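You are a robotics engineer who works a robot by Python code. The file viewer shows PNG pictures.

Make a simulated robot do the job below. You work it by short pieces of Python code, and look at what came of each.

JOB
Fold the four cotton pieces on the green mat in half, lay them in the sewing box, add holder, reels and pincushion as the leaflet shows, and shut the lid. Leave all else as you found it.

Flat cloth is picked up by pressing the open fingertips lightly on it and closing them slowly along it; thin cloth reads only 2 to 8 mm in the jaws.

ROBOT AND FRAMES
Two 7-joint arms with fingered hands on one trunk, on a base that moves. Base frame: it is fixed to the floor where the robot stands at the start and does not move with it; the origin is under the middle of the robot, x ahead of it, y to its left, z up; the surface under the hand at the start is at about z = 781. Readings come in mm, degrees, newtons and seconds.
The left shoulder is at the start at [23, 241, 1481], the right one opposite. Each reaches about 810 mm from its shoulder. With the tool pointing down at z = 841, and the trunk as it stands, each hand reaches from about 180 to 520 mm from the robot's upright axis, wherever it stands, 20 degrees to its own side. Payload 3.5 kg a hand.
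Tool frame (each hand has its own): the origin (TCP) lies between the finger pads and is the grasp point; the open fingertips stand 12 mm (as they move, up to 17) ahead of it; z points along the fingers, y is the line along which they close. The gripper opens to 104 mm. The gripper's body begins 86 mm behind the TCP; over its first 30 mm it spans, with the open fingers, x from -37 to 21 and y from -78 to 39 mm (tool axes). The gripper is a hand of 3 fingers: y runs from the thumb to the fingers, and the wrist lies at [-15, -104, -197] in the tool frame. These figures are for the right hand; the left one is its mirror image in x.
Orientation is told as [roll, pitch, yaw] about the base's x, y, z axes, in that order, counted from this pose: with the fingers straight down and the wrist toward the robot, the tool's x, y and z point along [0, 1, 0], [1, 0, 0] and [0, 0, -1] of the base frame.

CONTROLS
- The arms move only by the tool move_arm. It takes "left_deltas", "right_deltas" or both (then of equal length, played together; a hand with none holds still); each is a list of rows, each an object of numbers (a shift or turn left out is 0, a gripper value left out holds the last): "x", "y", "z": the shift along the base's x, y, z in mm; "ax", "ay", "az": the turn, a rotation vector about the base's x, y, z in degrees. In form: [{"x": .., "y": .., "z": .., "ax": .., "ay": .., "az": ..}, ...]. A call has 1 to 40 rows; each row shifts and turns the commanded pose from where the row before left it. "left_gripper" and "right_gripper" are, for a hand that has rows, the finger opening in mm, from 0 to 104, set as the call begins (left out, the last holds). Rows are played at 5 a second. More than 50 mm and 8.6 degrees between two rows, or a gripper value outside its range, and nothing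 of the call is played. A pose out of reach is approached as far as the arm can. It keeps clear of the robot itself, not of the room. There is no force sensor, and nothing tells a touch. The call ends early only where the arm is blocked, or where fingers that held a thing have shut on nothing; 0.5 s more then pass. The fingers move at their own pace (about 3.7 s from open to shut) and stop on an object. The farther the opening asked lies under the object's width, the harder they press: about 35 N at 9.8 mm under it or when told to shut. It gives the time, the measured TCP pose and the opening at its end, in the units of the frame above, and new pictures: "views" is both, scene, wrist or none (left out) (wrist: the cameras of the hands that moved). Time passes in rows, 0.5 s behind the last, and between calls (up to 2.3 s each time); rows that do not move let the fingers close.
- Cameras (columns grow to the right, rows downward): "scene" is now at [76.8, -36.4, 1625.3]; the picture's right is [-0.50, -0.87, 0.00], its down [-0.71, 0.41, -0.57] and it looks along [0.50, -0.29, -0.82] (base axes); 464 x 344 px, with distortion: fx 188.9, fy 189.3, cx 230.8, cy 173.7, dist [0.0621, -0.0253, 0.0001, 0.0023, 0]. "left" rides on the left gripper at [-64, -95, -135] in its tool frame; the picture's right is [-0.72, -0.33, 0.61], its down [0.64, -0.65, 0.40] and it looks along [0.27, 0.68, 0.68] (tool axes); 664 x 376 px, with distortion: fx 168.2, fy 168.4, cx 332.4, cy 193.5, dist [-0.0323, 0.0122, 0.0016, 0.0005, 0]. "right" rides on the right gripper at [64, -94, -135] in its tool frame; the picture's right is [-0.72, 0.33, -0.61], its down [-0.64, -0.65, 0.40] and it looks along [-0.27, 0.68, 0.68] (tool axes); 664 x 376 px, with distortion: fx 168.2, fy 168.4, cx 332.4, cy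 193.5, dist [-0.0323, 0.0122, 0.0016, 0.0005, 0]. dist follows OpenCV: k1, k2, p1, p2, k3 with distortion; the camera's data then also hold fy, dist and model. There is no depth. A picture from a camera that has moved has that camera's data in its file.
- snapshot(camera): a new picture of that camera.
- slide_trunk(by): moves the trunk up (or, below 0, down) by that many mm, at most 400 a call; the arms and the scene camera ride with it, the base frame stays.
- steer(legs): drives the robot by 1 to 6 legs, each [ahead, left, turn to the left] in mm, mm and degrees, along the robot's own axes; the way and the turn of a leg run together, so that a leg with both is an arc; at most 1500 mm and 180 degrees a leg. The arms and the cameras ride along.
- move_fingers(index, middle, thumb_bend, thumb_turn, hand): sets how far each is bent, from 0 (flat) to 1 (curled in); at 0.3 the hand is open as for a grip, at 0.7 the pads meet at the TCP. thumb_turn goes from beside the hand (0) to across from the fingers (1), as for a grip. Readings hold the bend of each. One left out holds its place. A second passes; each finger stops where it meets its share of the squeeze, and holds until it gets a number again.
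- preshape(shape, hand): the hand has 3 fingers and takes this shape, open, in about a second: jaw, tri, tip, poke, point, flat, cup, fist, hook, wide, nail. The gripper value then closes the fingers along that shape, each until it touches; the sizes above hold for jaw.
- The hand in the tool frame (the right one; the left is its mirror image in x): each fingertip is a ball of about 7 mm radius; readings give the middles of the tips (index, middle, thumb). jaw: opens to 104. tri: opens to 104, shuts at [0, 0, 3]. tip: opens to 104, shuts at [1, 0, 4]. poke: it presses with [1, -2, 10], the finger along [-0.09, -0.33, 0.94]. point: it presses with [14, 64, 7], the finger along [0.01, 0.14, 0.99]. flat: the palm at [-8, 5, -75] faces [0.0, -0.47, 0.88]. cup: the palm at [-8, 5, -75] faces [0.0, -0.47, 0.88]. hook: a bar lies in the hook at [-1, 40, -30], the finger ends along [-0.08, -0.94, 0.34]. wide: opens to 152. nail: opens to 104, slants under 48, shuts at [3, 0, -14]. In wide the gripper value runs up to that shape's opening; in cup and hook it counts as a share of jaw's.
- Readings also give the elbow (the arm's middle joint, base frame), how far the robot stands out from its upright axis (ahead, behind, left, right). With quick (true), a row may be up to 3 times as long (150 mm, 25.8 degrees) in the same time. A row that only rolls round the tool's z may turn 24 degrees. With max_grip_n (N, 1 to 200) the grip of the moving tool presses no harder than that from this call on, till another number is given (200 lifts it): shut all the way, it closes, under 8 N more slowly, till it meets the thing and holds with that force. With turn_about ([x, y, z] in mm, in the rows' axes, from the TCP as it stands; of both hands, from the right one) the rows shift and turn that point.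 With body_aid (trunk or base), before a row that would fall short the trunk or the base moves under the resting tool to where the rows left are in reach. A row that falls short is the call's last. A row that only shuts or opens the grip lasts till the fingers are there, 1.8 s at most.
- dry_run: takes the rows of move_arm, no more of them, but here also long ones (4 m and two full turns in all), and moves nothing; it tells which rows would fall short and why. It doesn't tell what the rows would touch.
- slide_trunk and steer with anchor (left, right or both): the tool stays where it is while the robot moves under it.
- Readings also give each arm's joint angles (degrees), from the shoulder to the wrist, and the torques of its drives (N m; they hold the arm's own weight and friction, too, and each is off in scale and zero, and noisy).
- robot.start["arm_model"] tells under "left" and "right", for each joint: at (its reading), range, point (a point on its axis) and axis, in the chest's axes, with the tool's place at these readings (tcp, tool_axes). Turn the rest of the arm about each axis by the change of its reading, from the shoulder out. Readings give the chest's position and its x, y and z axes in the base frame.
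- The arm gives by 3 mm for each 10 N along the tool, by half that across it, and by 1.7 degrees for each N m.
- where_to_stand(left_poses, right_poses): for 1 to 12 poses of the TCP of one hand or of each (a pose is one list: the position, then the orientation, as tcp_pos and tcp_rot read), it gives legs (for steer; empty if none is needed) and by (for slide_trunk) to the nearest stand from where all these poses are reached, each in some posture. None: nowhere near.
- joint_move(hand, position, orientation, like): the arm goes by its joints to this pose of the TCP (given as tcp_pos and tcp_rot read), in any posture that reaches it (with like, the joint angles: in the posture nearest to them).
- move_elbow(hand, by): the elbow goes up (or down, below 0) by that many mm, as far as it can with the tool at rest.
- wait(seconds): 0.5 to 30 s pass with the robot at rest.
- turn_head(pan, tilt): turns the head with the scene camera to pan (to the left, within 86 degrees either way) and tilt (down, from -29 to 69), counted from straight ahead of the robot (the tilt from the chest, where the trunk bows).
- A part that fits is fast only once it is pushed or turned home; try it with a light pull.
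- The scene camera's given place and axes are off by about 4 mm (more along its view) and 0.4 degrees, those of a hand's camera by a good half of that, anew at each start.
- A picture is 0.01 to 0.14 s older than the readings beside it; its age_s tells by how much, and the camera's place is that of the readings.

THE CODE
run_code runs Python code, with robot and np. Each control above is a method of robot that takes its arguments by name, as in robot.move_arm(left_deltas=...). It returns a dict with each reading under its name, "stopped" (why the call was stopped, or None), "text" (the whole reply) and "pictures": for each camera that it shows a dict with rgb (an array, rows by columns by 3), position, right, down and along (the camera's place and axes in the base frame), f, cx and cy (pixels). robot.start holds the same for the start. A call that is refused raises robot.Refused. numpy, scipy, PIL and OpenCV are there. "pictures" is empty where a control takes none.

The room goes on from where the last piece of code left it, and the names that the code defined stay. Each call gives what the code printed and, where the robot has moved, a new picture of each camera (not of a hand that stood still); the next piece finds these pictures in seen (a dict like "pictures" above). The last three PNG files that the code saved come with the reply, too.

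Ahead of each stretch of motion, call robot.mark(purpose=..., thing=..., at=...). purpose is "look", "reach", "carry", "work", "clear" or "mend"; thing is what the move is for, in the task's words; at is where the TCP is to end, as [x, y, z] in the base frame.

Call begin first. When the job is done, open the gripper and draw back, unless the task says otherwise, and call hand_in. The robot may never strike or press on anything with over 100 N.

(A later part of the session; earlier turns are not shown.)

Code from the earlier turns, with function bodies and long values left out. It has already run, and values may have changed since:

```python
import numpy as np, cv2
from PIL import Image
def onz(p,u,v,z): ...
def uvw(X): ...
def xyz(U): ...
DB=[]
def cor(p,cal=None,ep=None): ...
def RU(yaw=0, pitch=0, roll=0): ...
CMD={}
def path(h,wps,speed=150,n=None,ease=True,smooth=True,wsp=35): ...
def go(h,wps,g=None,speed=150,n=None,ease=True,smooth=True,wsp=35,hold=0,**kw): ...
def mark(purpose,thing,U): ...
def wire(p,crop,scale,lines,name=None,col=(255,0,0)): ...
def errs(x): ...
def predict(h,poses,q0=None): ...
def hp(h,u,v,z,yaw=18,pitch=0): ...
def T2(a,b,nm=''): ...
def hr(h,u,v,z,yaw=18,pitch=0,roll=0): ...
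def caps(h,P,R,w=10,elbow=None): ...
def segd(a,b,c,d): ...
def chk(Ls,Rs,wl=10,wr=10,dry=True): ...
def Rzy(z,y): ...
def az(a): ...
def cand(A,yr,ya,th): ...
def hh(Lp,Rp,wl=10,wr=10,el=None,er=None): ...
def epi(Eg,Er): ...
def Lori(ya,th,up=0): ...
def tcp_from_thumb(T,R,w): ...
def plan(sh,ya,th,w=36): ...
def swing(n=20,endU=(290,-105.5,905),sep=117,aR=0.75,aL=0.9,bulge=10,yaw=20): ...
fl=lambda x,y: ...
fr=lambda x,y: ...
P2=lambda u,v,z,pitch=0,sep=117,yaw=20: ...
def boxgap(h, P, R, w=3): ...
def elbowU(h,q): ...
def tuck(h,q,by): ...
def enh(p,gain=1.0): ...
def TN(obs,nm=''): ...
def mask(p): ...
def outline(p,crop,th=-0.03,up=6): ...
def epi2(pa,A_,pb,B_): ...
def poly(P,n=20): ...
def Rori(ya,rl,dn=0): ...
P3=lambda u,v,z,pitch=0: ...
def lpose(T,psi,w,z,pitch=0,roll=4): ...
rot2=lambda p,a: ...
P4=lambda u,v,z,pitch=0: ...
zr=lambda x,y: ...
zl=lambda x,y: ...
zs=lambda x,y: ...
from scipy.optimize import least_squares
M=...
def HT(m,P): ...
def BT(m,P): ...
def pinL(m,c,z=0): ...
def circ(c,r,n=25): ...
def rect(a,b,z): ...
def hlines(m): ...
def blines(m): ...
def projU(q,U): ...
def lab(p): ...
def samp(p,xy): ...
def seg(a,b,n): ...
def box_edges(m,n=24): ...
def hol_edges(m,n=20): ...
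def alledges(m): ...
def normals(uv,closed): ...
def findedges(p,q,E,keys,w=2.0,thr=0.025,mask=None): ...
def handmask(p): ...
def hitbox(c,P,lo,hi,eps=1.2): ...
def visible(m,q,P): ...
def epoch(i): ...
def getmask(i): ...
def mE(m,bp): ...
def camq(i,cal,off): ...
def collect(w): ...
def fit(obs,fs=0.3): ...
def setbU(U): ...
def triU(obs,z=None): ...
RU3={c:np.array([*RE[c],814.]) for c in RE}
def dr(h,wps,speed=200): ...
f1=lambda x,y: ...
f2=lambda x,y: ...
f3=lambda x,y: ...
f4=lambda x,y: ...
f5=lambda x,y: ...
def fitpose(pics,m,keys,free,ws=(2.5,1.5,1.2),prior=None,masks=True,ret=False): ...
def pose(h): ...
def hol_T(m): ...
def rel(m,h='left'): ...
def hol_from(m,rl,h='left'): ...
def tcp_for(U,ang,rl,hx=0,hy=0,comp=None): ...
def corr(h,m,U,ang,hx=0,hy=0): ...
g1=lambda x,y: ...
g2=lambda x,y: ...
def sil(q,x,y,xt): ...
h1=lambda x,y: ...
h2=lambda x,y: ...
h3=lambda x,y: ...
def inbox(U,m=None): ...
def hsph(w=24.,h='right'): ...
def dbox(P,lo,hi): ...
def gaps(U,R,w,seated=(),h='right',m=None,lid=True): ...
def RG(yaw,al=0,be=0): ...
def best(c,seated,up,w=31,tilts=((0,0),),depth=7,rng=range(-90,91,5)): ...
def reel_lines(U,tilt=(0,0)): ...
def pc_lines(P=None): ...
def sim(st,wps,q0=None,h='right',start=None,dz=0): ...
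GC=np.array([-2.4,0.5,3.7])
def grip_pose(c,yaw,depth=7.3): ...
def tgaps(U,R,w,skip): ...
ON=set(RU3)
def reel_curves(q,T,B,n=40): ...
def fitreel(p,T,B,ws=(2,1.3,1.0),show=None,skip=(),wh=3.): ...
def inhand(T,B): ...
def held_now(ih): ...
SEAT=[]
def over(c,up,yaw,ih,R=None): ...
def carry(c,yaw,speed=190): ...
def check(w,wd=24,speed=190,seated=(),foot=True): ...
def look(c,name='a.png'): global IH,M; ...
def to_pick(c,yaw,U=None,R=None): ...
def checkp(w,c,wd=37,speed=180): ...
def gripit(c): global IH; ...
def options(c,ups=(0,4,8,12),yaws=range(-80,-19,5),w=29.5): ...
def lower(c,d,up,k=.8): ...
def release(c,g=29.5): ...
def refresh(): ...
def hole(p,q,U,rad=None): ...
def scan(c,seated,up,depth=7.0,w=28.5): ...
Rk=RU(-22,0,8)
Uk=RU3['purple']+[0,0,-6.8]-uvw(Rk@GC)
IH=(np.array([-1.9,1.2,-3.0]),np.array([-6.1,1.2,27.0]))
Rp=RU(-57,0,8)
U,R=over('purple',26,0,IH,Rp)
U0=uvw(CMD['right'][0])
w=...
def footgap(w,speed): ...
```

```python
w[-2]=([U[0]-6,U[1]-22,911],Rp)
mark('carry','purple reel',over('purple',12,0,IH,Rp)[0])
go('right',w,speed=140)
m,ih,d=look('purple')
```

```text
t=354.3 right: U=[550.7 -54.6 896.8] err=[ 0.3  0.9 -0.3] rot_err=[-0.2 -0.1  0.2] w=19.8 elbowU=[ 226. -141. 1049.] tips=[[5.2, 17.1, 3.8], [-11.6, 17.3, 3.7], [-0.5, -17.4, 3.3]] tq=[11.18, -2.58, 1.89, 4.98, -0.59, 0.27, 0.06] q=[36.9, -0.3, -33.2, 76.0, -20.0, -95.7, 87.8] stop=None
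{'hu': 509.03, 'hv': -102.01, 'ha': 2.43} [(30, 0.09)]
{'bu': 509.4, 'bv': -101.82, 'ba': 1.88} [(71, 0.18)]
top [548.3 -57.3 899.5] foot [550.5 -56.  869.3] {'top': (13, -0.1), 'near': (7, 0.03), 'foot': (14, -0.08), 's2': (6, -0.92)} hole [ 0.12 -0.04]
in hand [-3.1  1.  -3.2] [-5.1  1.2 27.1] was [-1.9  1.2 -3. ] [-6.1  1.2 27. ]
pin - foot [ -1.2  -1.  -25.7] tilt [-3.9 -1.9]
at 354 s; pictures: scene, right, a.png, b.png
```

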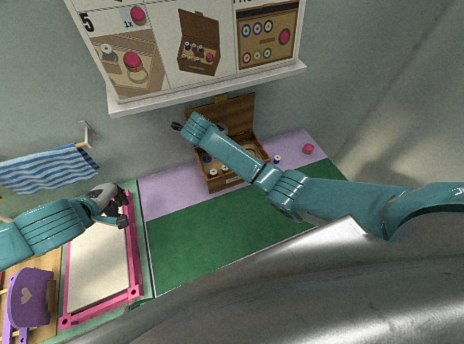

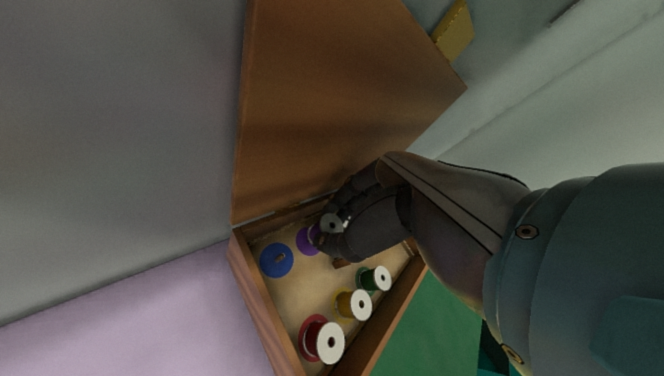

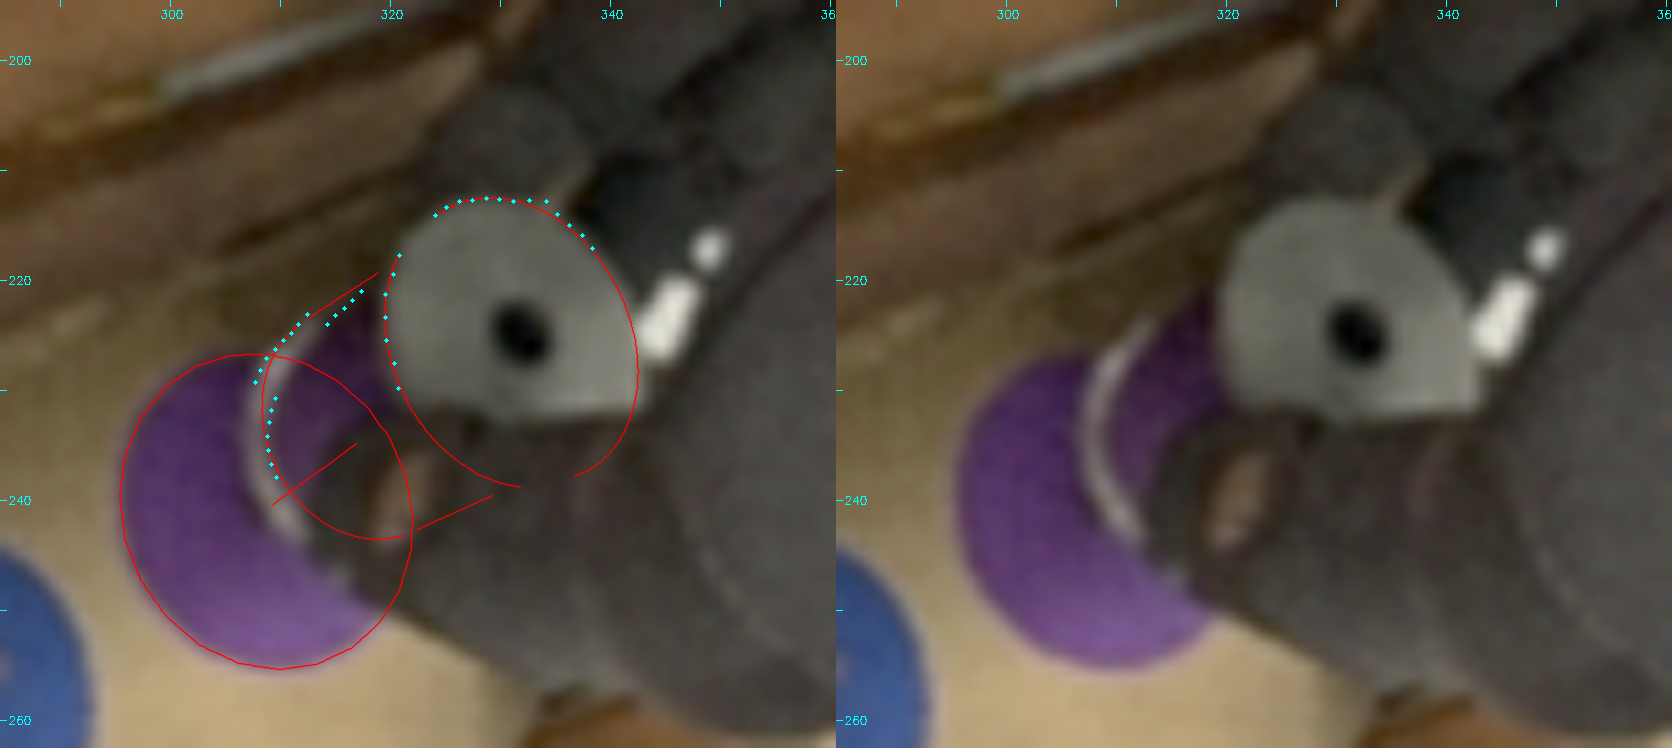

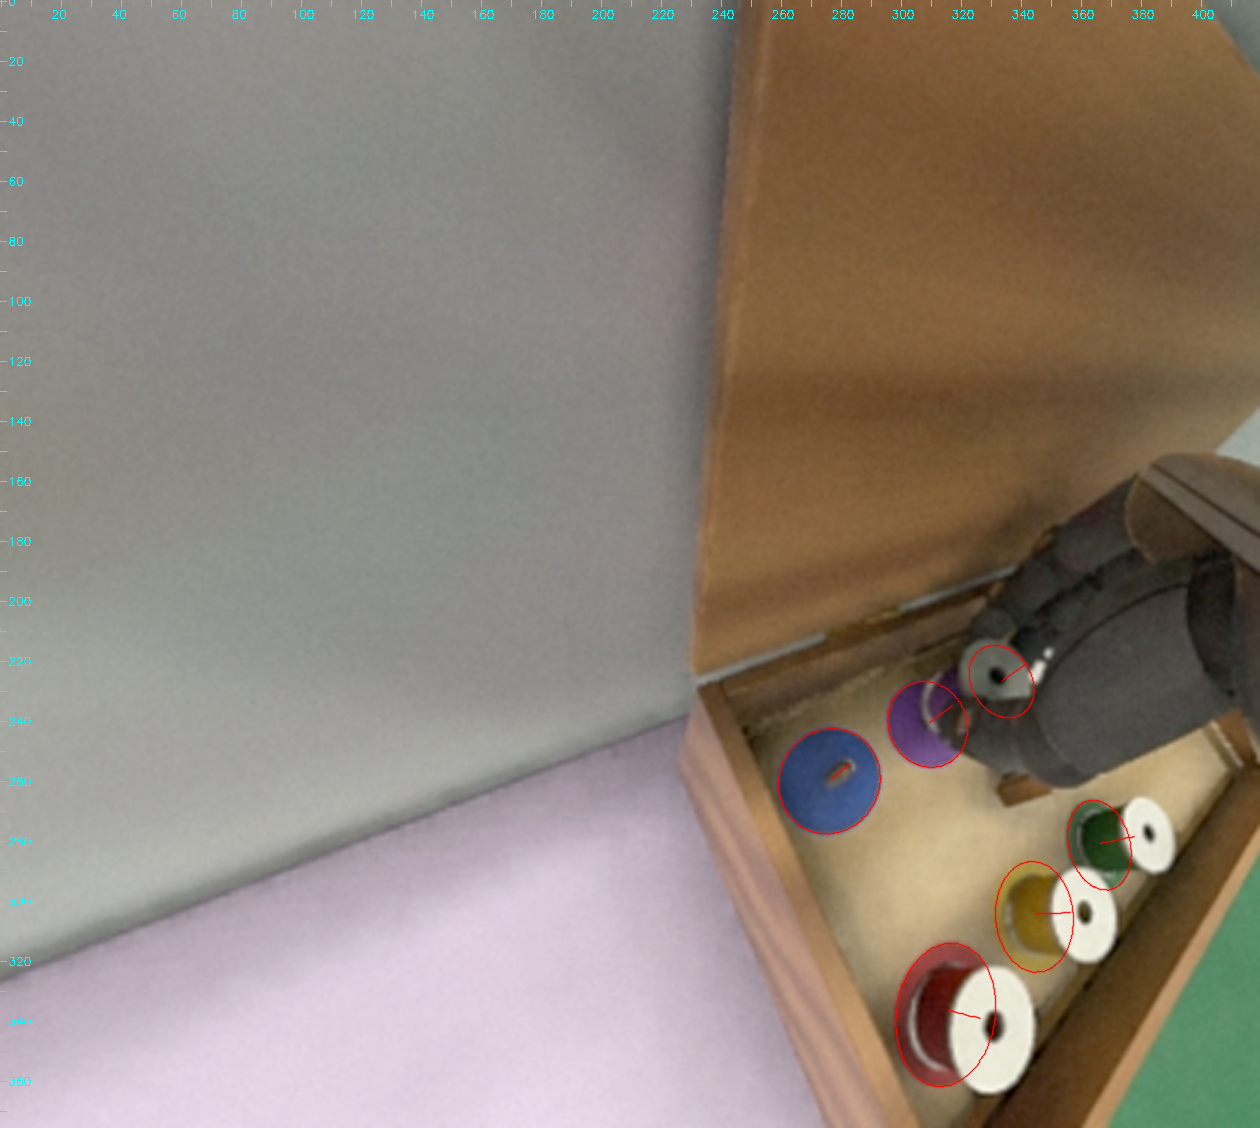

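```python
def footridge(p,T,B,name=None,rng=(-75,25)):
    q=cor(p); B=np.array(B,float); T=np.array(T,float)
    def cur(B):
        ax=(T-B)/np.linalg.norm(T-B); d=uvw(q['position'])-B; e1=d-(d@ax)*ax; e1/=np.linalg.norm(e1); e2=np.cross(ax,e1); t=np.radians(np.linspace(*rng,26))
        return B+ax*1.5+13.0*(np.cos(t)[:,None]*e1+np.sin(t)[:,None]*e2)
    for it in range(3):
        uv=projU(q,cur(B)); nn=normals(uv,False); s=np.arange(-3,3.01,.1); pts=[]
        for a,b in zip(uv,nn):
            v=samp(p,a+s[:,None]*b).min(-1); sc=v[13:-13]-(v[:-26]+v[26:])/2; j=np.argmax(sc); pts.append((a+s[13+j]*b,sc[j] if 0<j<len(sc)-1 else 0))
        X=np.array([z[0] for z in pts]); W_=np.clip(np.array([z[1] for z in pts]),0,None); W_/=W_.max()
        f=lambda x:((projU(q,cur(np.r_[x,B[2]]))-X)*nn).sum(1)*W_
        r=least_squares(f,B[:2],loss='soft_l1',f_scale=.15); B[:2]=r.x
    if name:
        c0=projU(q,B[None])[0].astype(int); crop=(c0[0]-30,c0[1]-25,c0[0]+30,c0[1]+25); im=wire(p,crop,13,[cur(B)])
        for x,w_ in zip(X,W_): cv2.circle(im,tuple(((x-crop[:2]+.5)*13).astype(int)),int(1+3*w_),(0,255,255),-1)
        Image.fromarray(im).save(name)
    return B
r_=DB[-1]; P,R=pose('right'); T=uvw(P+R@ih[0]); B=footridge(r_,T,uvw(P+R@np.array([-6.5,1,27.])),'a.png',rng=(-25,75)); print(T.round(1),B.round(1),(R.T@(xyz(B)-P)).round(1),(HT(m,pinL(m,'purple'))[0]-B).round(1))
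B2=footridge(r_,T,uvw(P+R@np.array([-6.5,1,27.])),'b.png',rng=(-75,25)); print(B2.round(1))
mm=fitpose([r_],M,['purple'],['hu','hv'],masks=False); print(HT(mm,pinL(mm,'purple')).round(1),HT(m,pinL(m,'purple')).round(1))
```

```text
[548.3 -57.3 899.5] [547.4 -55.2 869.2] [-6.9 -1.4 26.9] [  1.7  -2.2 -25.6]
[547.4 -55.2 869.2]
{'hu': 509.09, 'hv': -101.79} [(19, 0.12)]
[[549.3 -57.1 843.6]] [[549.2 -57.3 843.6]]
at 354 s; pictures: a.png, b.png
```

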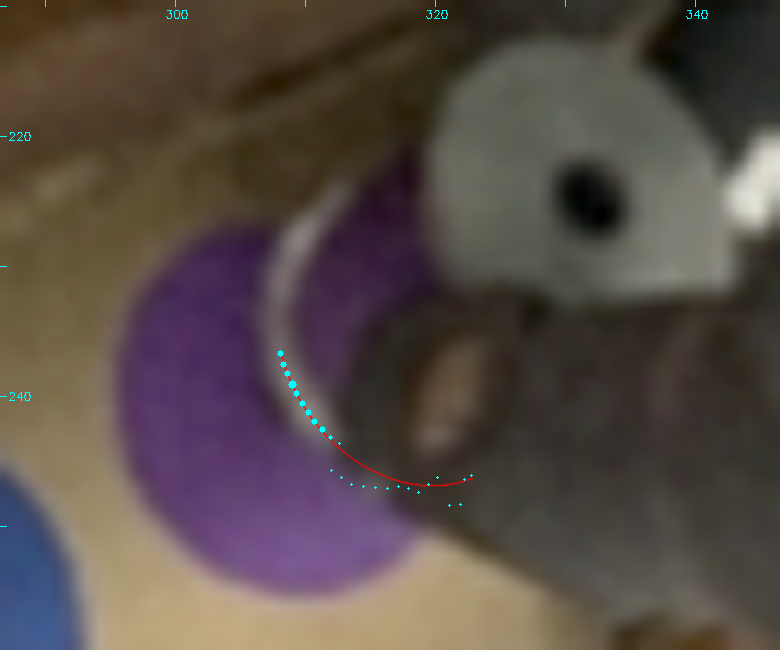

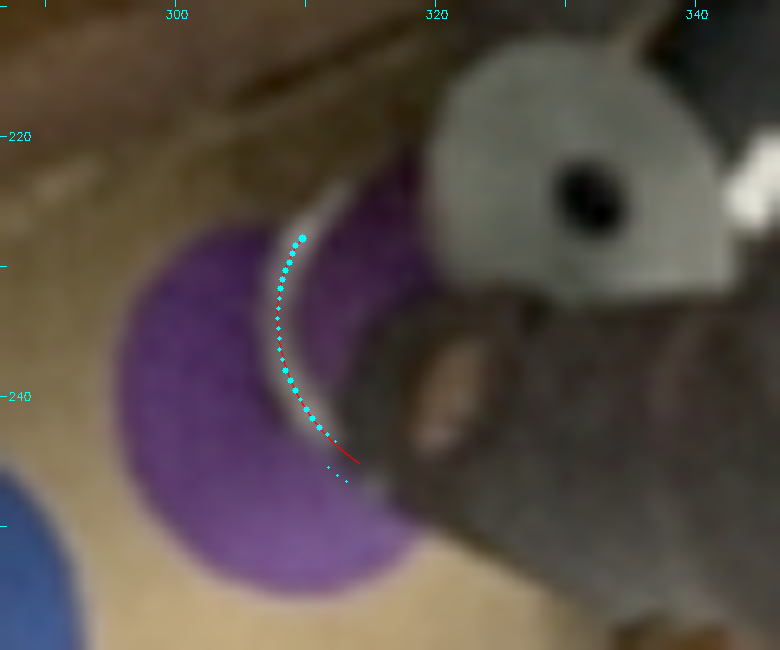

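```python
def seatcheck(p,cs,zt=873.9):
    q=cor(p); cU=uvw(q['position'])
    for c in cs:
        Pn=HT(M,pinL(M,c))[0]; x=hole(p,q,Pn+[0,0,30.3],rad=3)
        if x is None: print(c,'no hole'); continue
        T=uvw(onz(q,x[0],x[1],zt)); B=footridge(p,T,T-[0,0,30.3],rng=(-65,65)); e=(cU-T)[:2]; e/=np.linalg.norm(e); dd=(B-T)[:2]
        print(c,'top-pin',(T-Pn)[:2].round(1),'foot-top along/across',round(dd@e,1),round(e[0]*dd[1]-e[1]*dd[0],1))
seatcheck(r_,['green','yellow','red'])
rs=[p for p in DB[215:] if p['cam']=='right']; seatcheck(rs[-4],['green','yellow'])
cU=uvw(cor(r_)['position']); print((cU-B2)[:2]/np.linalg.norm((cU-B2)[:2]))
B3=footridge(r_,T,B2,'b.png',rng=(-95,10)); print(B3.round(1))
```

```text
green top-pin [0.1 0.3] foot-top along/across 1.5 2.3
yellow top-pin [-0.2  0.7] foot-top along/across 0.8 -0.8
red top-pin [-0.7  1. ] foot-top along/across 0.2 -0.2
green top-pin [-0.4  0.1] foot-top along/across 0.7 -0.3
yellow top-pin [-0.7  0.8] foot-top along/across 0.3 -0.2
[-0.12157137  0.99258269]
[547.5 -55.3 869.2]
at 354 s; pictures: b.png
```

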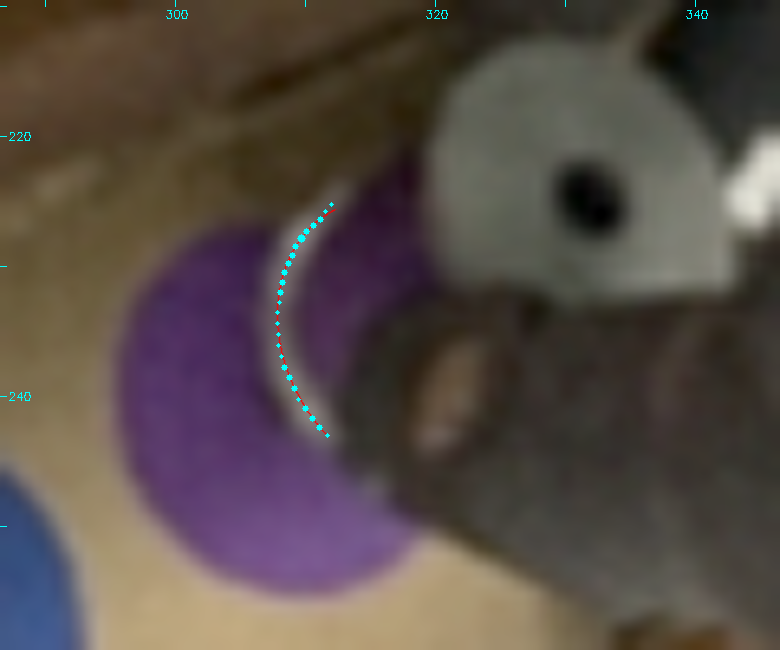

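```python
IH=(ih[0],R.T@(xyz([547.6,-55.8,869.2])-P))
m,ih,d=lower('purple',np.array([1.5,-1.2,-25.6]),11.5,k=1)
print(ih[0]-IH[0])
if np.linalg.norm(ih[0]-IH[0])<1.5: release('purple',28.5)
```

```text
{'back': 1.6, 'lid': 8.0, 'black': 1.8}
t=355.8 right: U=[552.2 -56.4 883.1] err=[0.2 0.3 0.1] rot_err=[-0.  -0.1  0.2] w=19.8 elbowU=[ 224. -142. 1048.] tips=[[5.2, 17.1, 3.8], [-11.6, 17.3, 3.7], [-0.5, -17.4, 3.3]] tq=[11.41, -2.73, 1.93, 4.6, -0.64, 0.24, 0.07] q=[36.5, -0.3, -33.1, 73.7, -20.2, -93.2, 88.7] stop=None
{'hu': 508.9, 'hv': -102.14, 'ha': 2.43} [(30, 0.1)]
{'bu': 509.14, 'bv': -101.72, 'ba': 1.67} [(62, 0.24)]
top [550.  -59.2 885.8] foot [549.2 -57.8 855.5] {'top': (14, -0.17), 'near': (6, 0.08), 'foot': (11, -0.02), 's2': (4, -0.06)} hole [ 0.06 -0.23]
in hand [-3.   1.1 -3.1] [-7.4 -0.3 26.8] was [-3.1  1.  -3.2] [-7.1 -0.8 26.9]
pin - foot [ -0.    0.7 -11.9] tilt [ 1.7 -2. ]
[0.13445481 0.1440858  0.01938977]
t=357.2 right: U=[552.1 -56.6 883.2] err=[0.2 0.1 0.2] rot_err=[-0.1 -0.2  0.2] w=27.0 elbowU=[ 224. -142. 1048.] tips=[[5.4, 20.6, 3.6], [-10.6, 21.7, 4.5], [0.2, -22.9, 2.9]] tq=[11.61, -2.39, 1.78, 4.66, -0.57, 0.18, 0.03] q=[36.5, -0.3, -33.1, 73.8, -20.2, -93.2, 88.7] stop=None
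top [549.3 -57.5 873.9] foot [549.7 -57.3 843.6] {'top': (17, -0.19), 'near': (6, 0.22), 'foot': (15, -0.07), 's2': (1, -1.39)} hole [ 0.23 -0.2 ]
pin [549.2 -57.7 843.6]
at 357 s; pictures: scene, right, c.png, b.png, a.png
```

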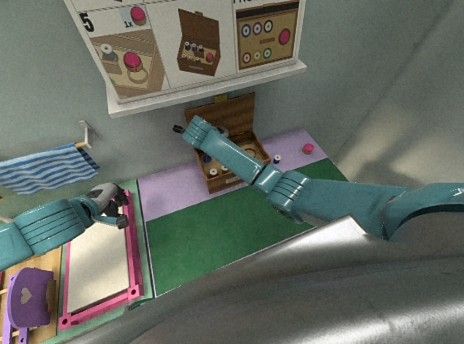

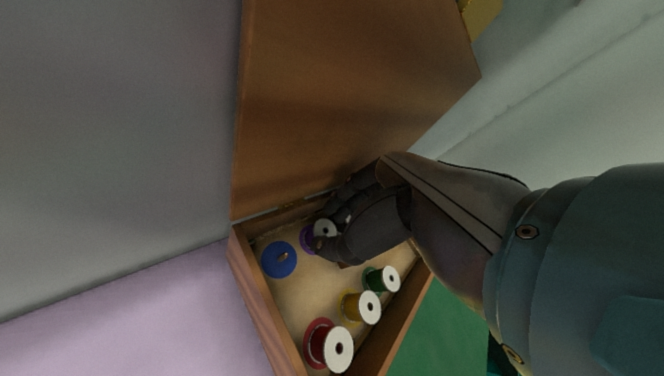

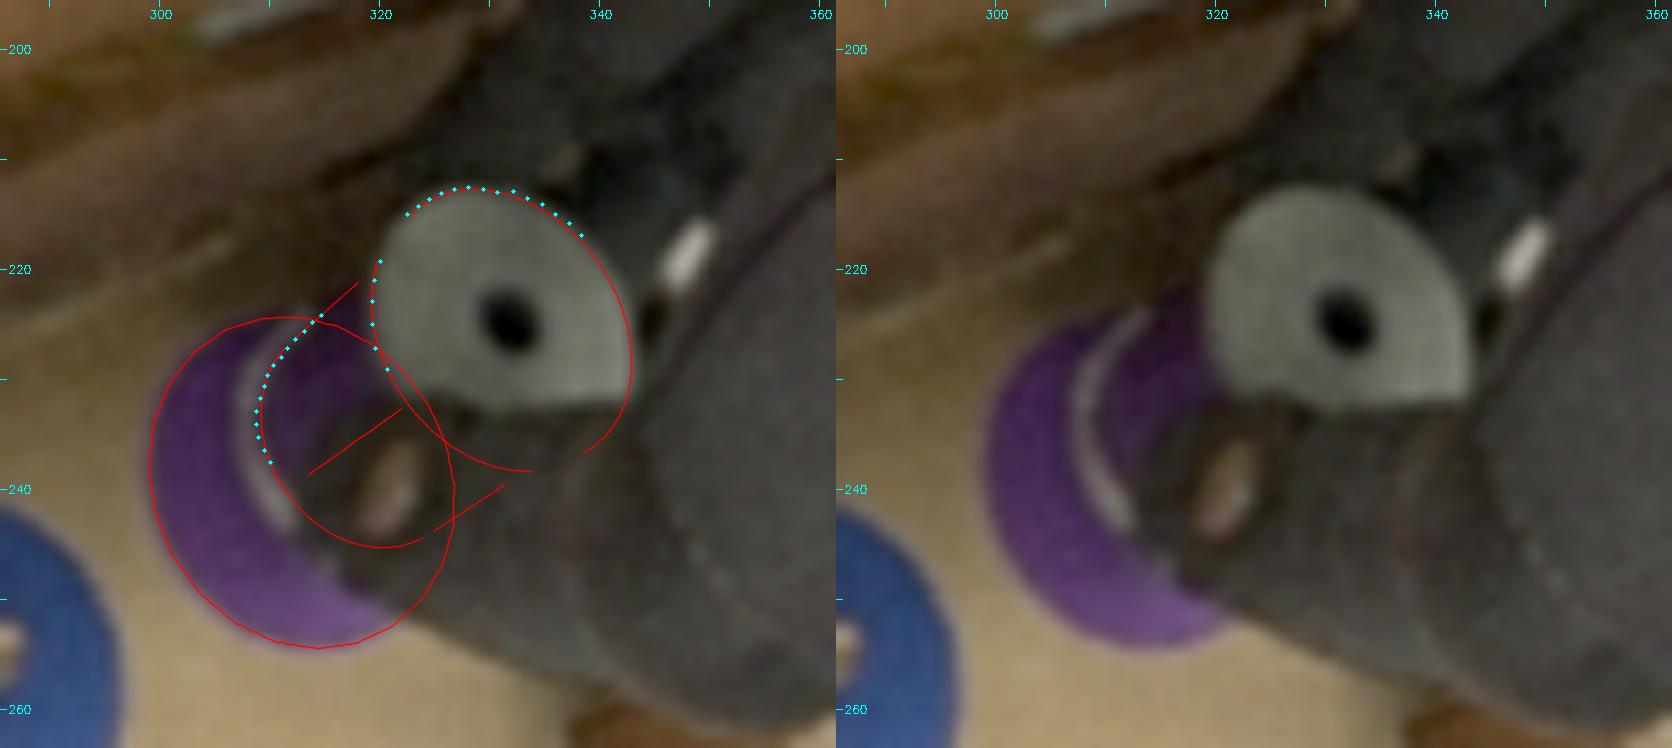

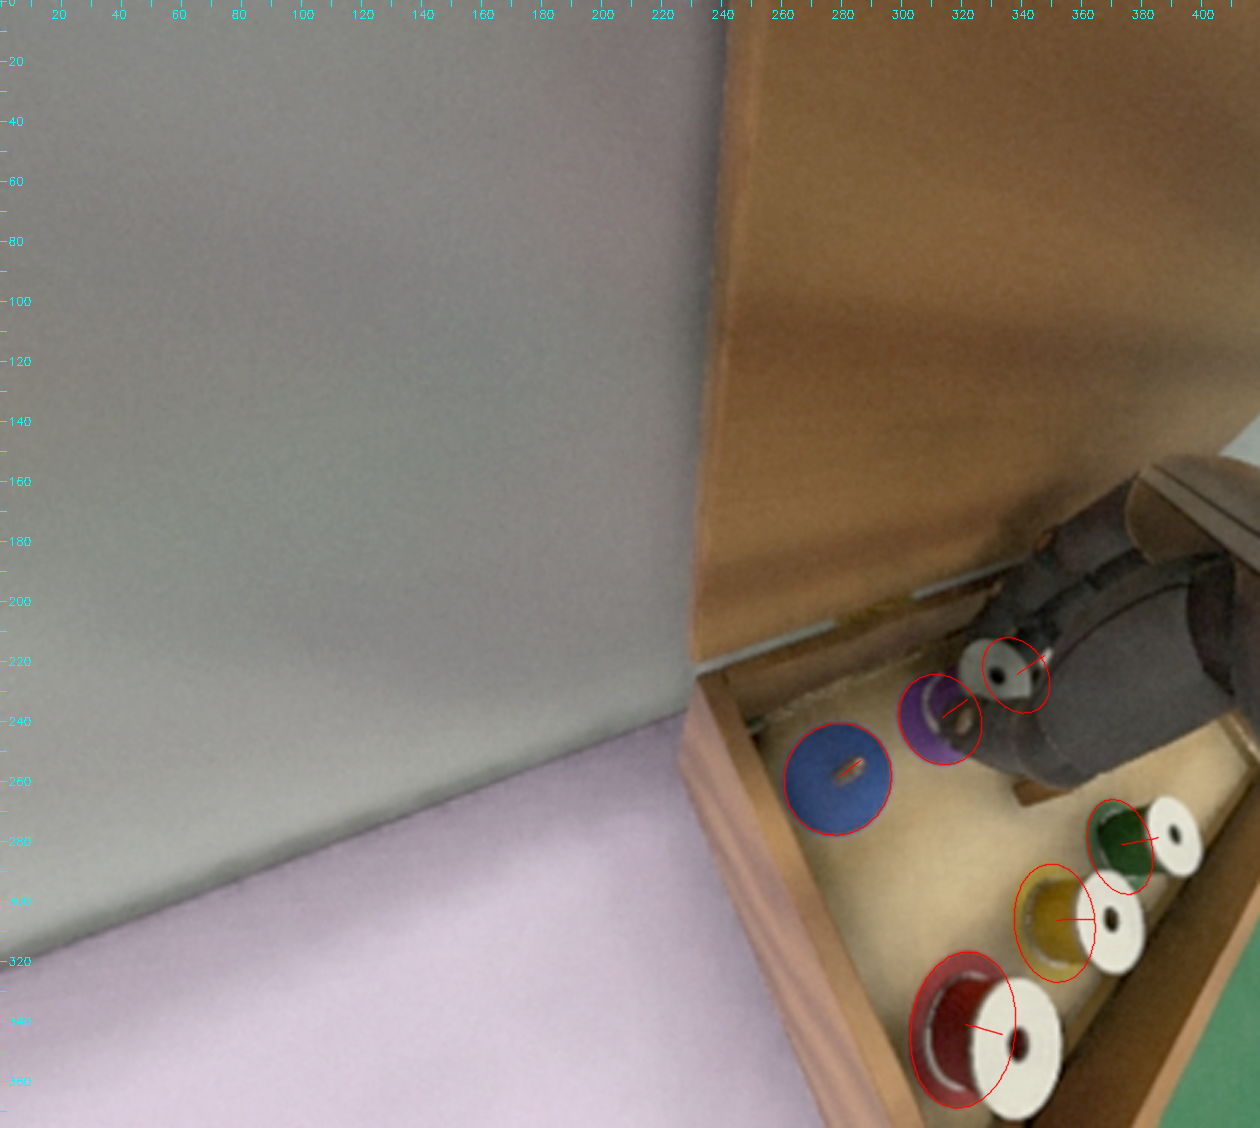

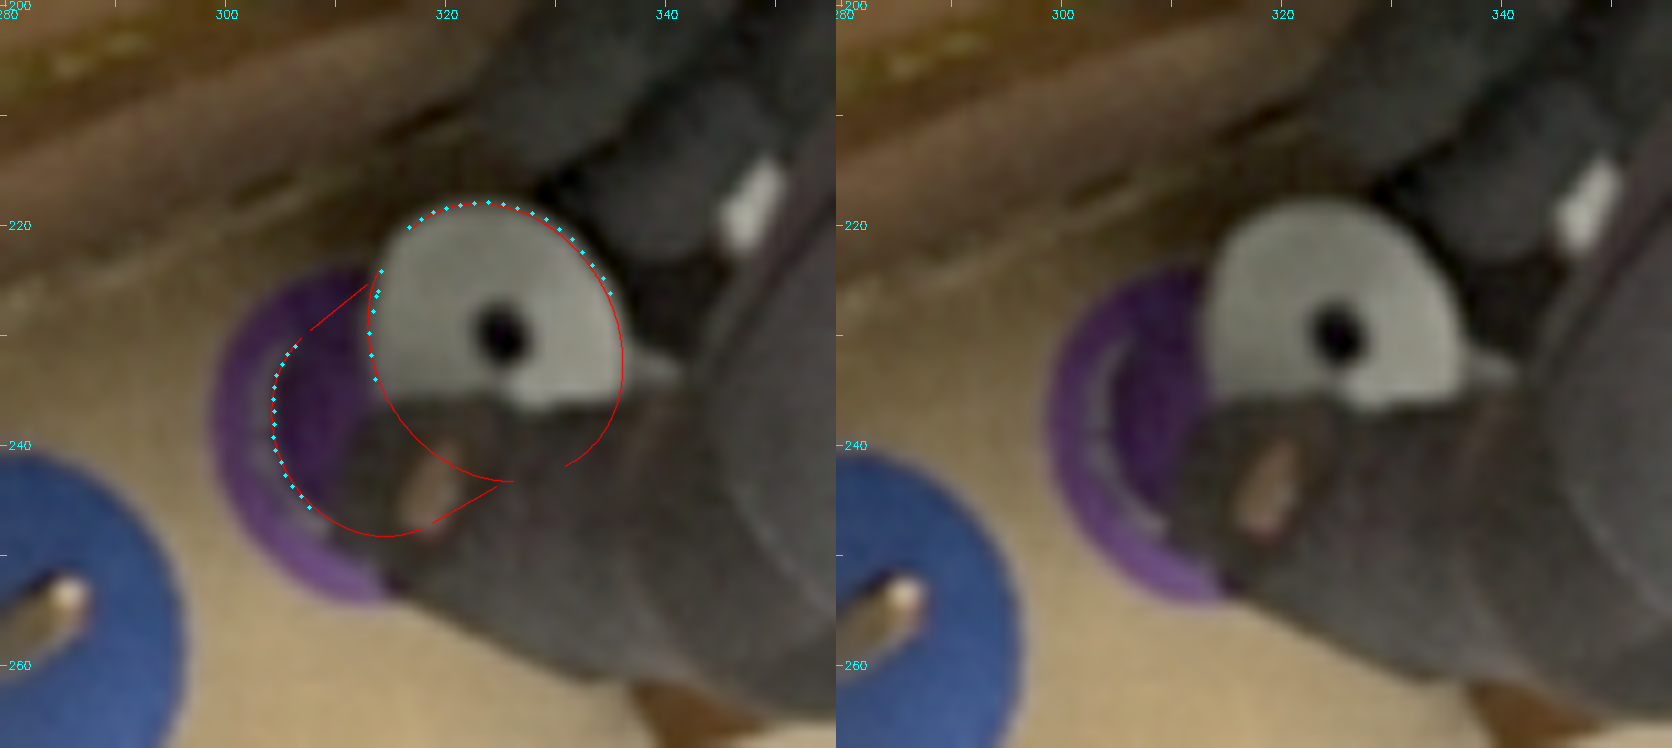

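```python
SEAT.append('purple')
Rk=RU(-45,0,14); Uk=RU3['blue']+[0,0,-7.3]-uvw(Rk@GC); U0=uvw(CMD['right'][0])
w=[(U0+[-3,0,15],None),([538,-95,906],RU(-54,0,9)),([502,-228,906],RU(-47,0,12)),([Uk[0]+3,Uk[1]+6,878],Rk),(Uk+[0,0,24],Rk),(Uk+[.2,-.3,.3],Rk)]
pg=checkp(w,'blue',wd=34.5,speed=160)
if pg>55:
    mark('reach','blue reel',w[-1][0]); go('right',w,g=34.5,speed=160); gripit('blue'); ON.discard('blue')
    for y in (-55,-50,-45,-40):
        print(y,{k:round(float(v),1) for k,v in gaps(*over('blue',12.5,0,IH,RU(y,0,14)),28,SEAT).items() if v<30})
```

```text
13 bac4 bac12 bla19 han18 han18 rig10 rig12 rig9 rig24 rig32 rig33 rig33 rig33
post [191, 191, 176, 127, 67, 59, 65] q [  7.  31. -12.  93.   2. -60.  72.] ['every row is in reach']
post gap 56
t=360.3 right: U=[ 477.7 -291.3  809.1] err=[-0.4  0.4 -0.6] rot_err=[ 0.1 -0.  -0.1] w=33.1 elbowU=[  86. -312. 1029.] tips=[[5.4, 24.7, 4.5], [-10.6, 24.4, 3.8], [0.4, -24.4, 3.0]] tq=[6.53, 4.86, 3.82, 4.51, -0.41, 0.41, 0.06] q=[6.5, 30.9, -12.2, 92.6, 2.4, -60.1, 71.5] stop=None
t=361.8 right: U=[ 477.9 -291.3  809.3] err=[-0.2  0.5 -0.4] rot_err=[ 0.1 -0.  -0.1] w=20.5 elbowU=[  86. -312. 1029.] tips=[[5.8, 16.8, 3.8], [-10.8, 15.0, 3.9], [1.0, -17.6, 2.5]] tq=[6.49, 5.42, 3.78, 4.54, -0.34, 0.4, 0.04] q=[6.6, 30.9, -12.2, 92.6, 2.4, -60.1, 71.5] stop=None
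top [ 477.3 -293.2  812.5] foot [ 478.4 -292.   782.2] {'top': (15, -0.16), 'near': (7, 0.09), 'foot': (8, -0.15), 's2': (7, -0.11)} hole [-0.05 -0.29]
in hand [-1.   0.9 -3.6] [-7.   1.1 26.2] post 57
-55 {'back': 5.2, 'left': 0.7, 'lid': 12.7, 'purple': 1.7}
-50 {'back': 3.7, 'left': 2.0, 'lid': 10.8, 'purple': 2.3}
-45 {'back': 2.4, 'left': 3.4, 'lid': 8.6, 'purple': 3.2, 'wall': 29.2}
-40 {'back': 1.2, 'left': 5.0, 'lid': 6.3, 'purple': 4.4, 'wall': 27.0}
at 362 s; pictures: scene, right, a.png
```

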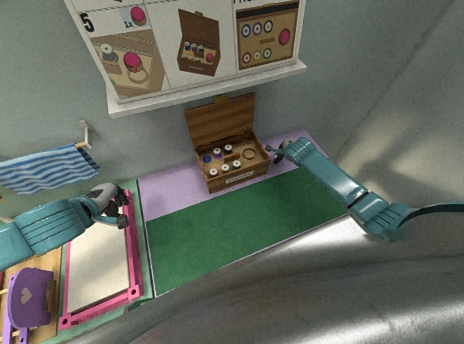

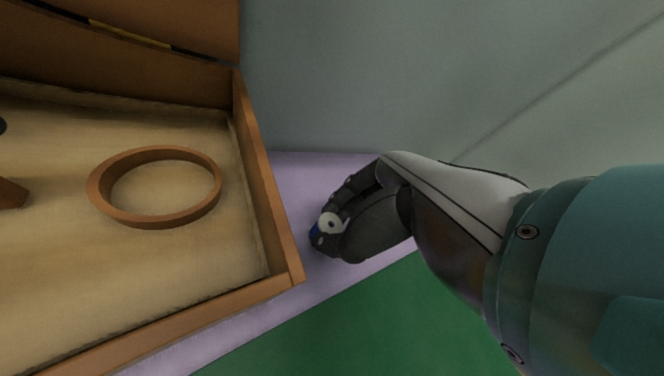

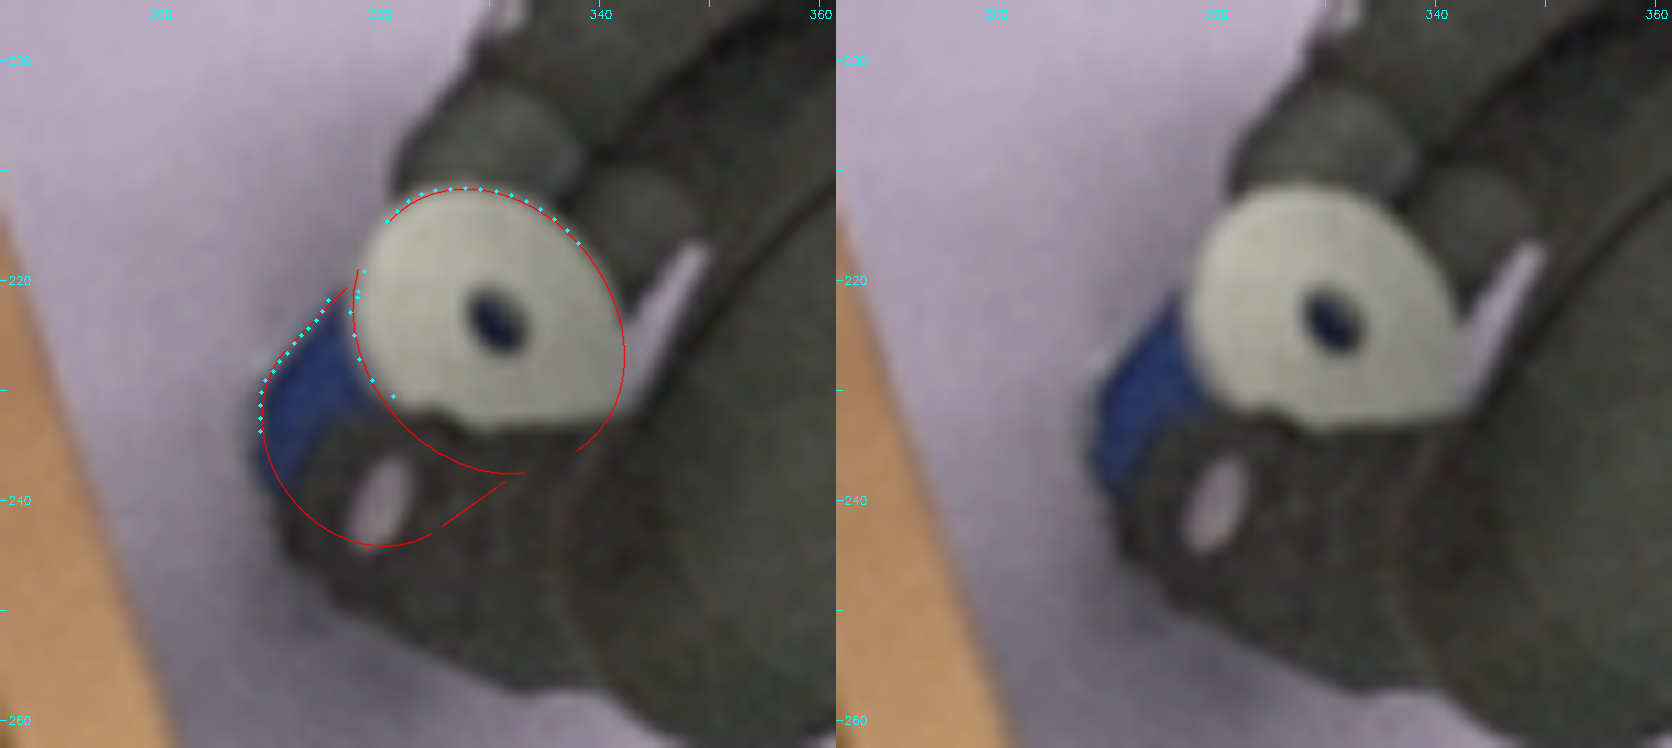

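```python
IH=(IH[0],np.array([-7.8,.9,26.0]))
Rp=RU(-47,0,14); U,R=over('blue',26,0,IH,Rp); U0=uvw(CMD['right'][0])
w=[(U0+[2,2,40],None),([487,-272,902],None),([495,-222,922],None),([516,-130,918],Rp),([U[0]-8,U[1]-22,912],Rp),(U,Rp)]
check(w,seated=SEAT,speed=150); footgap(w,150)
o=predict('right',path('right',w,150))
if min(z[0] for z in o)>45:
    mark('carry','blue reel',over('blue',12,0,IH,Rp)[0])
    go('right',w,speed=150)
    m,ih,d=look('blue')
    r_=DB[-1]; P,R=pose('right'); T=uvw(P+R@ih[0]); B=footridge(r_,T,uvw(P+R@IH[1]),'c.png',rng=(-95,-10)); print(T.round(1),B.round(1),(HT(M,pinL(M,'blue'))[0]).round(1))
```

```text
16 ri35/53 ri34/53 ri35/51 ri31/44 ri26/32 ri23/9 ri25/10 ri25/20 ha34/19 ha30/13 ha27/12 bl28/11 li24/22 li18/23 ba12/19 le8/16
post [64, 59, 71, 110, 155, 185, 191, 191] q [ 33.   0. -36.  81. -18. -88.  86.] ['every row is in reach']
foot to reels 9
post gap 59
t=365.4 right: U=[547.3 -10.9 896.2] err=[-0.3  0.3 -0.5] rot_err=[-0.1  0.1 -0.1] w=18.9 elbowU=[ 217. -151. 1042.] tips=[[5.9, 16.0, 4.1], [-10.8, 15.0, 3.9], [-0.5, -17.6, 3.3]] tq=[10.82, -2.86, 2.33, 4.89, -0.6, 0.36, 0.04] q=[34.9, 2.0, -39.1, 81.3, -15.6, -89.3, 88.6] stop=None
{'hu': 509.0, 'hv': -102.4, 'ha': 2.4} []
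{'bu': 509.37, 'bv': -102.1, 'ba': 1.8} [(78, 0.11)]
top [546.2 -11.9 899.4] foot [547.3 -11.1 869.2] {'top': (16, -0.18), 'near': (6, 0.06), 'foot': (11, -0.09), 's2': (5, -0.08)} hole [-0.04 -0.22]
in hand [-0.7 -0.  -3.5] [-7.   0.3 26.2] was [-1.   0.9 -3.6] [-7.8  0.9 26. ]
pin - foot [  0.1  -1.3 -25.5] tilt [-1.8 -0.9]
[546.2 -11.9 899.4] [546.7 -10.1 869.1] [547.3 -12.7 843.6]
at 365 s; pictures: scene, right, a.png, b.png, c.png
```

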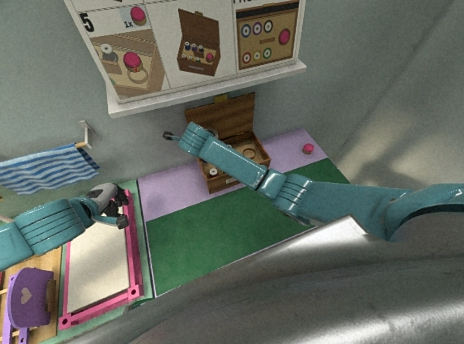

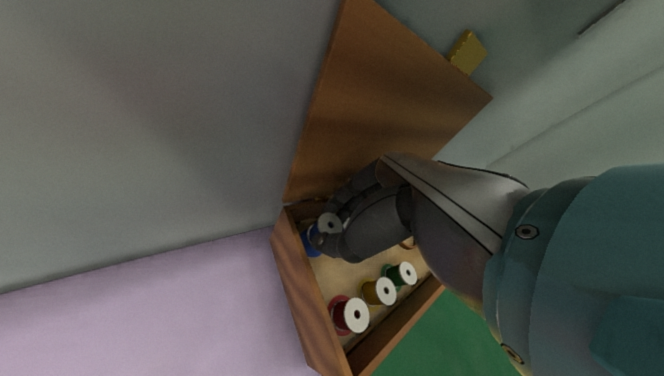

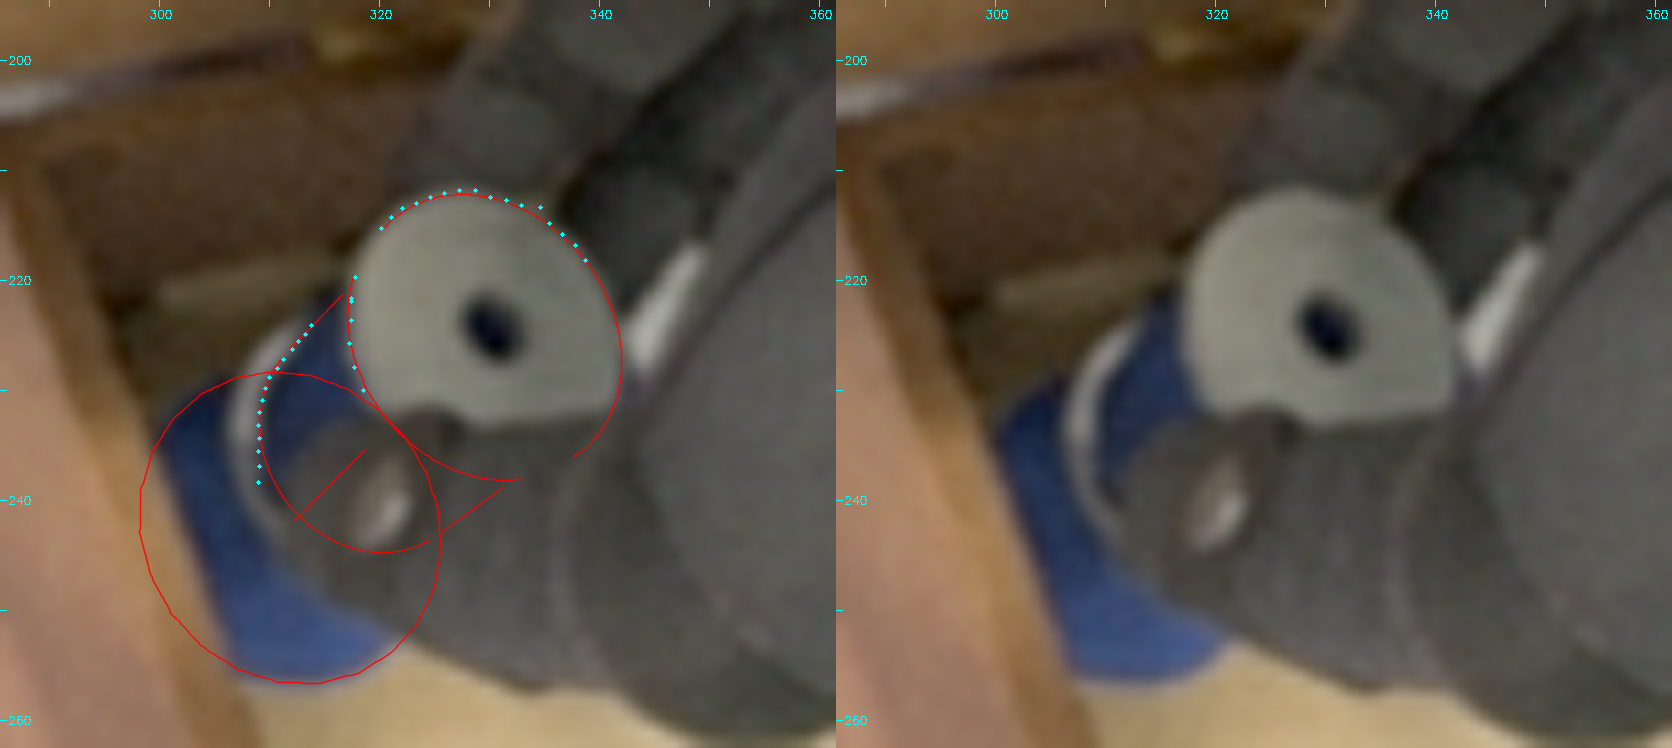

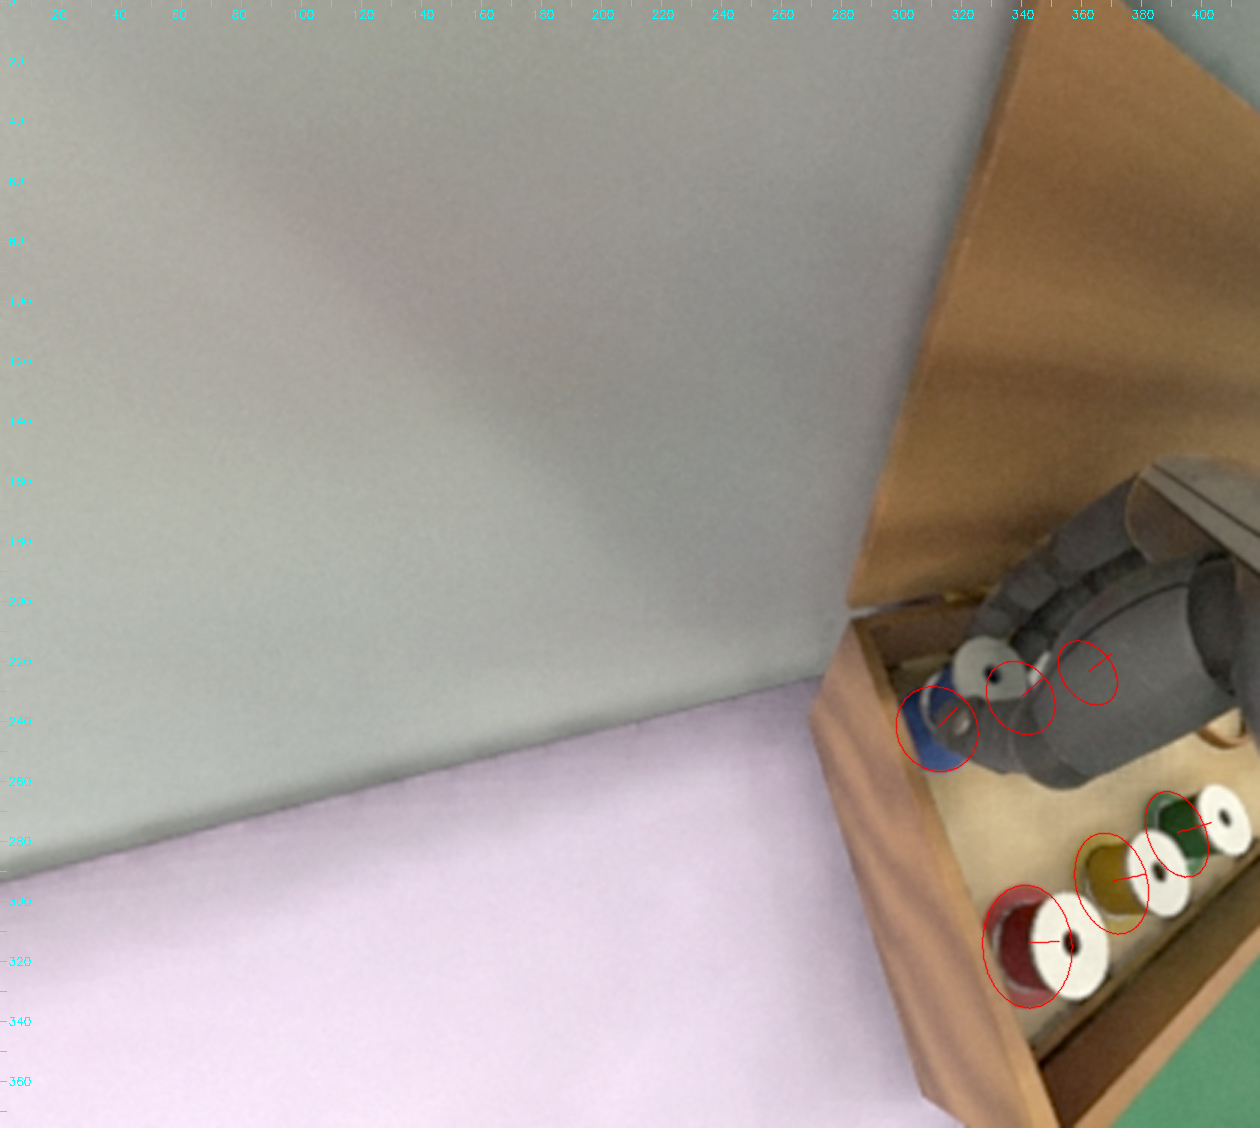

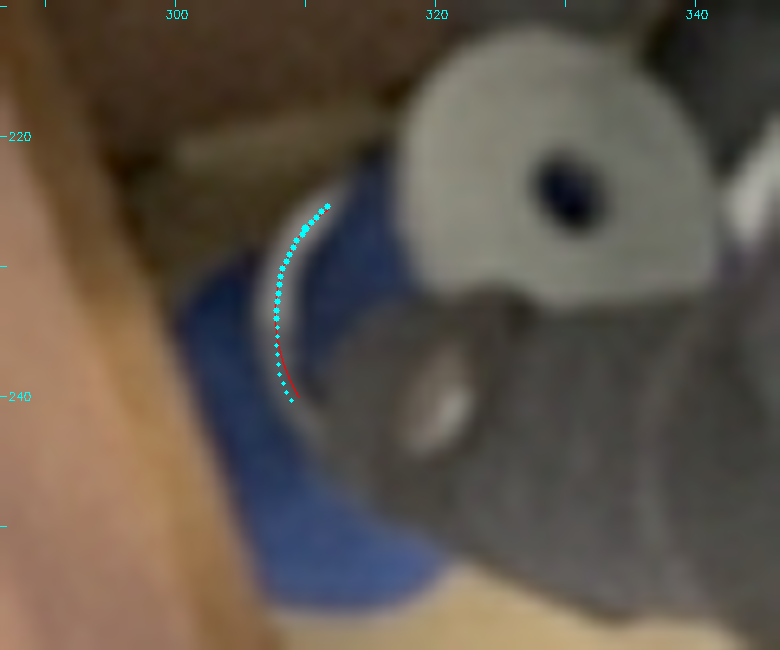

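```python
IH=ih
m,ih,d=lower('blue',np.array([.4,-1.4,-25.5]),12,k=1)
print(ih[0]-IH[0])
if np.linalg.norm(ih[0]-IH[0])<1.5: release('blue',28.5)
```

```text
{'back': 1.4, 'left': 3.4, 'lid': 8.2, 'purple': 2.0}
t=366.9 right: U=[548.3 -12.8 882.7] err=[ 0.3 -0.2 -0.5] rot_err=[-0.1  0.1 -0.1] w=18.9 elbowU=[ 213. -151. 1040.] tips=[[5.9, 16.0, 4.1], [-10.8, 15.0, 3.9], [-0.5, -17.6, 3.3]] tq=[10.89, -3.13, 2.29, 4.55, -0.63, 0.38, 0.07] q=[34.3, 2.0, -39.1, 79.2, -15.9, -86.9, 89.3] stop=None
{'hu': 509.0, 'hv': -102.4, 'ha': 2.4} []
{'bu': 509.29, 'bv': -102.15, 'ba': 1.81} [(64, 0.17)]
top [547.1 -14.1 885.9] foot [547.8 -12.7 855.7] {'top': (15, -0.24), 'near': (6, 0.09), 'foot': (11, -0.0), 's2': (7, -0.12)} hole [ 0.12 -0.36]
in hand [-0.9  0.2 -3.5] [-7.1 -0.2 26.2] was [-0.7 -0.  -3.5] [-7.   0.3 26.2]
pin - foot [ -0.4   0.4 -12. ] tilt [-1. -2.]
[-0.23704171  0.19248719 -0.05866189]
t=368.3 right: U=[548.4 -12.6 883. ] err=[ 0.4 -0.1 -0.2] rot_err=[-0.   0.  -0.1] w=26.7 elbowU=[ 213. -151. 1040.] tips=[[5.4, 20.8, 4.0], [-10.6, 22.4, 5.6], [-0.2, -21.7, 2.3]] tq=[11.07, -2.59, 2.34, 4.68, -0.55, 0.27, 0.02] q=[34.3, 2.0, -39.1, 79.3, -15.9, -86.9, 89.3] stop=None
top [548.1 -12.8 873.9] foot [549.  -11.5 843.6] {'top': (19, -0.17), 'near': (6, 0.06), 'foot': (11, -0.16), 's2': (2, -0.81)} hole [ 0.22 -0.23]
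pin [547.3 -12.7 843.6]
at 368 s; pictures: scene, right, c.png, b.png, a.png
```

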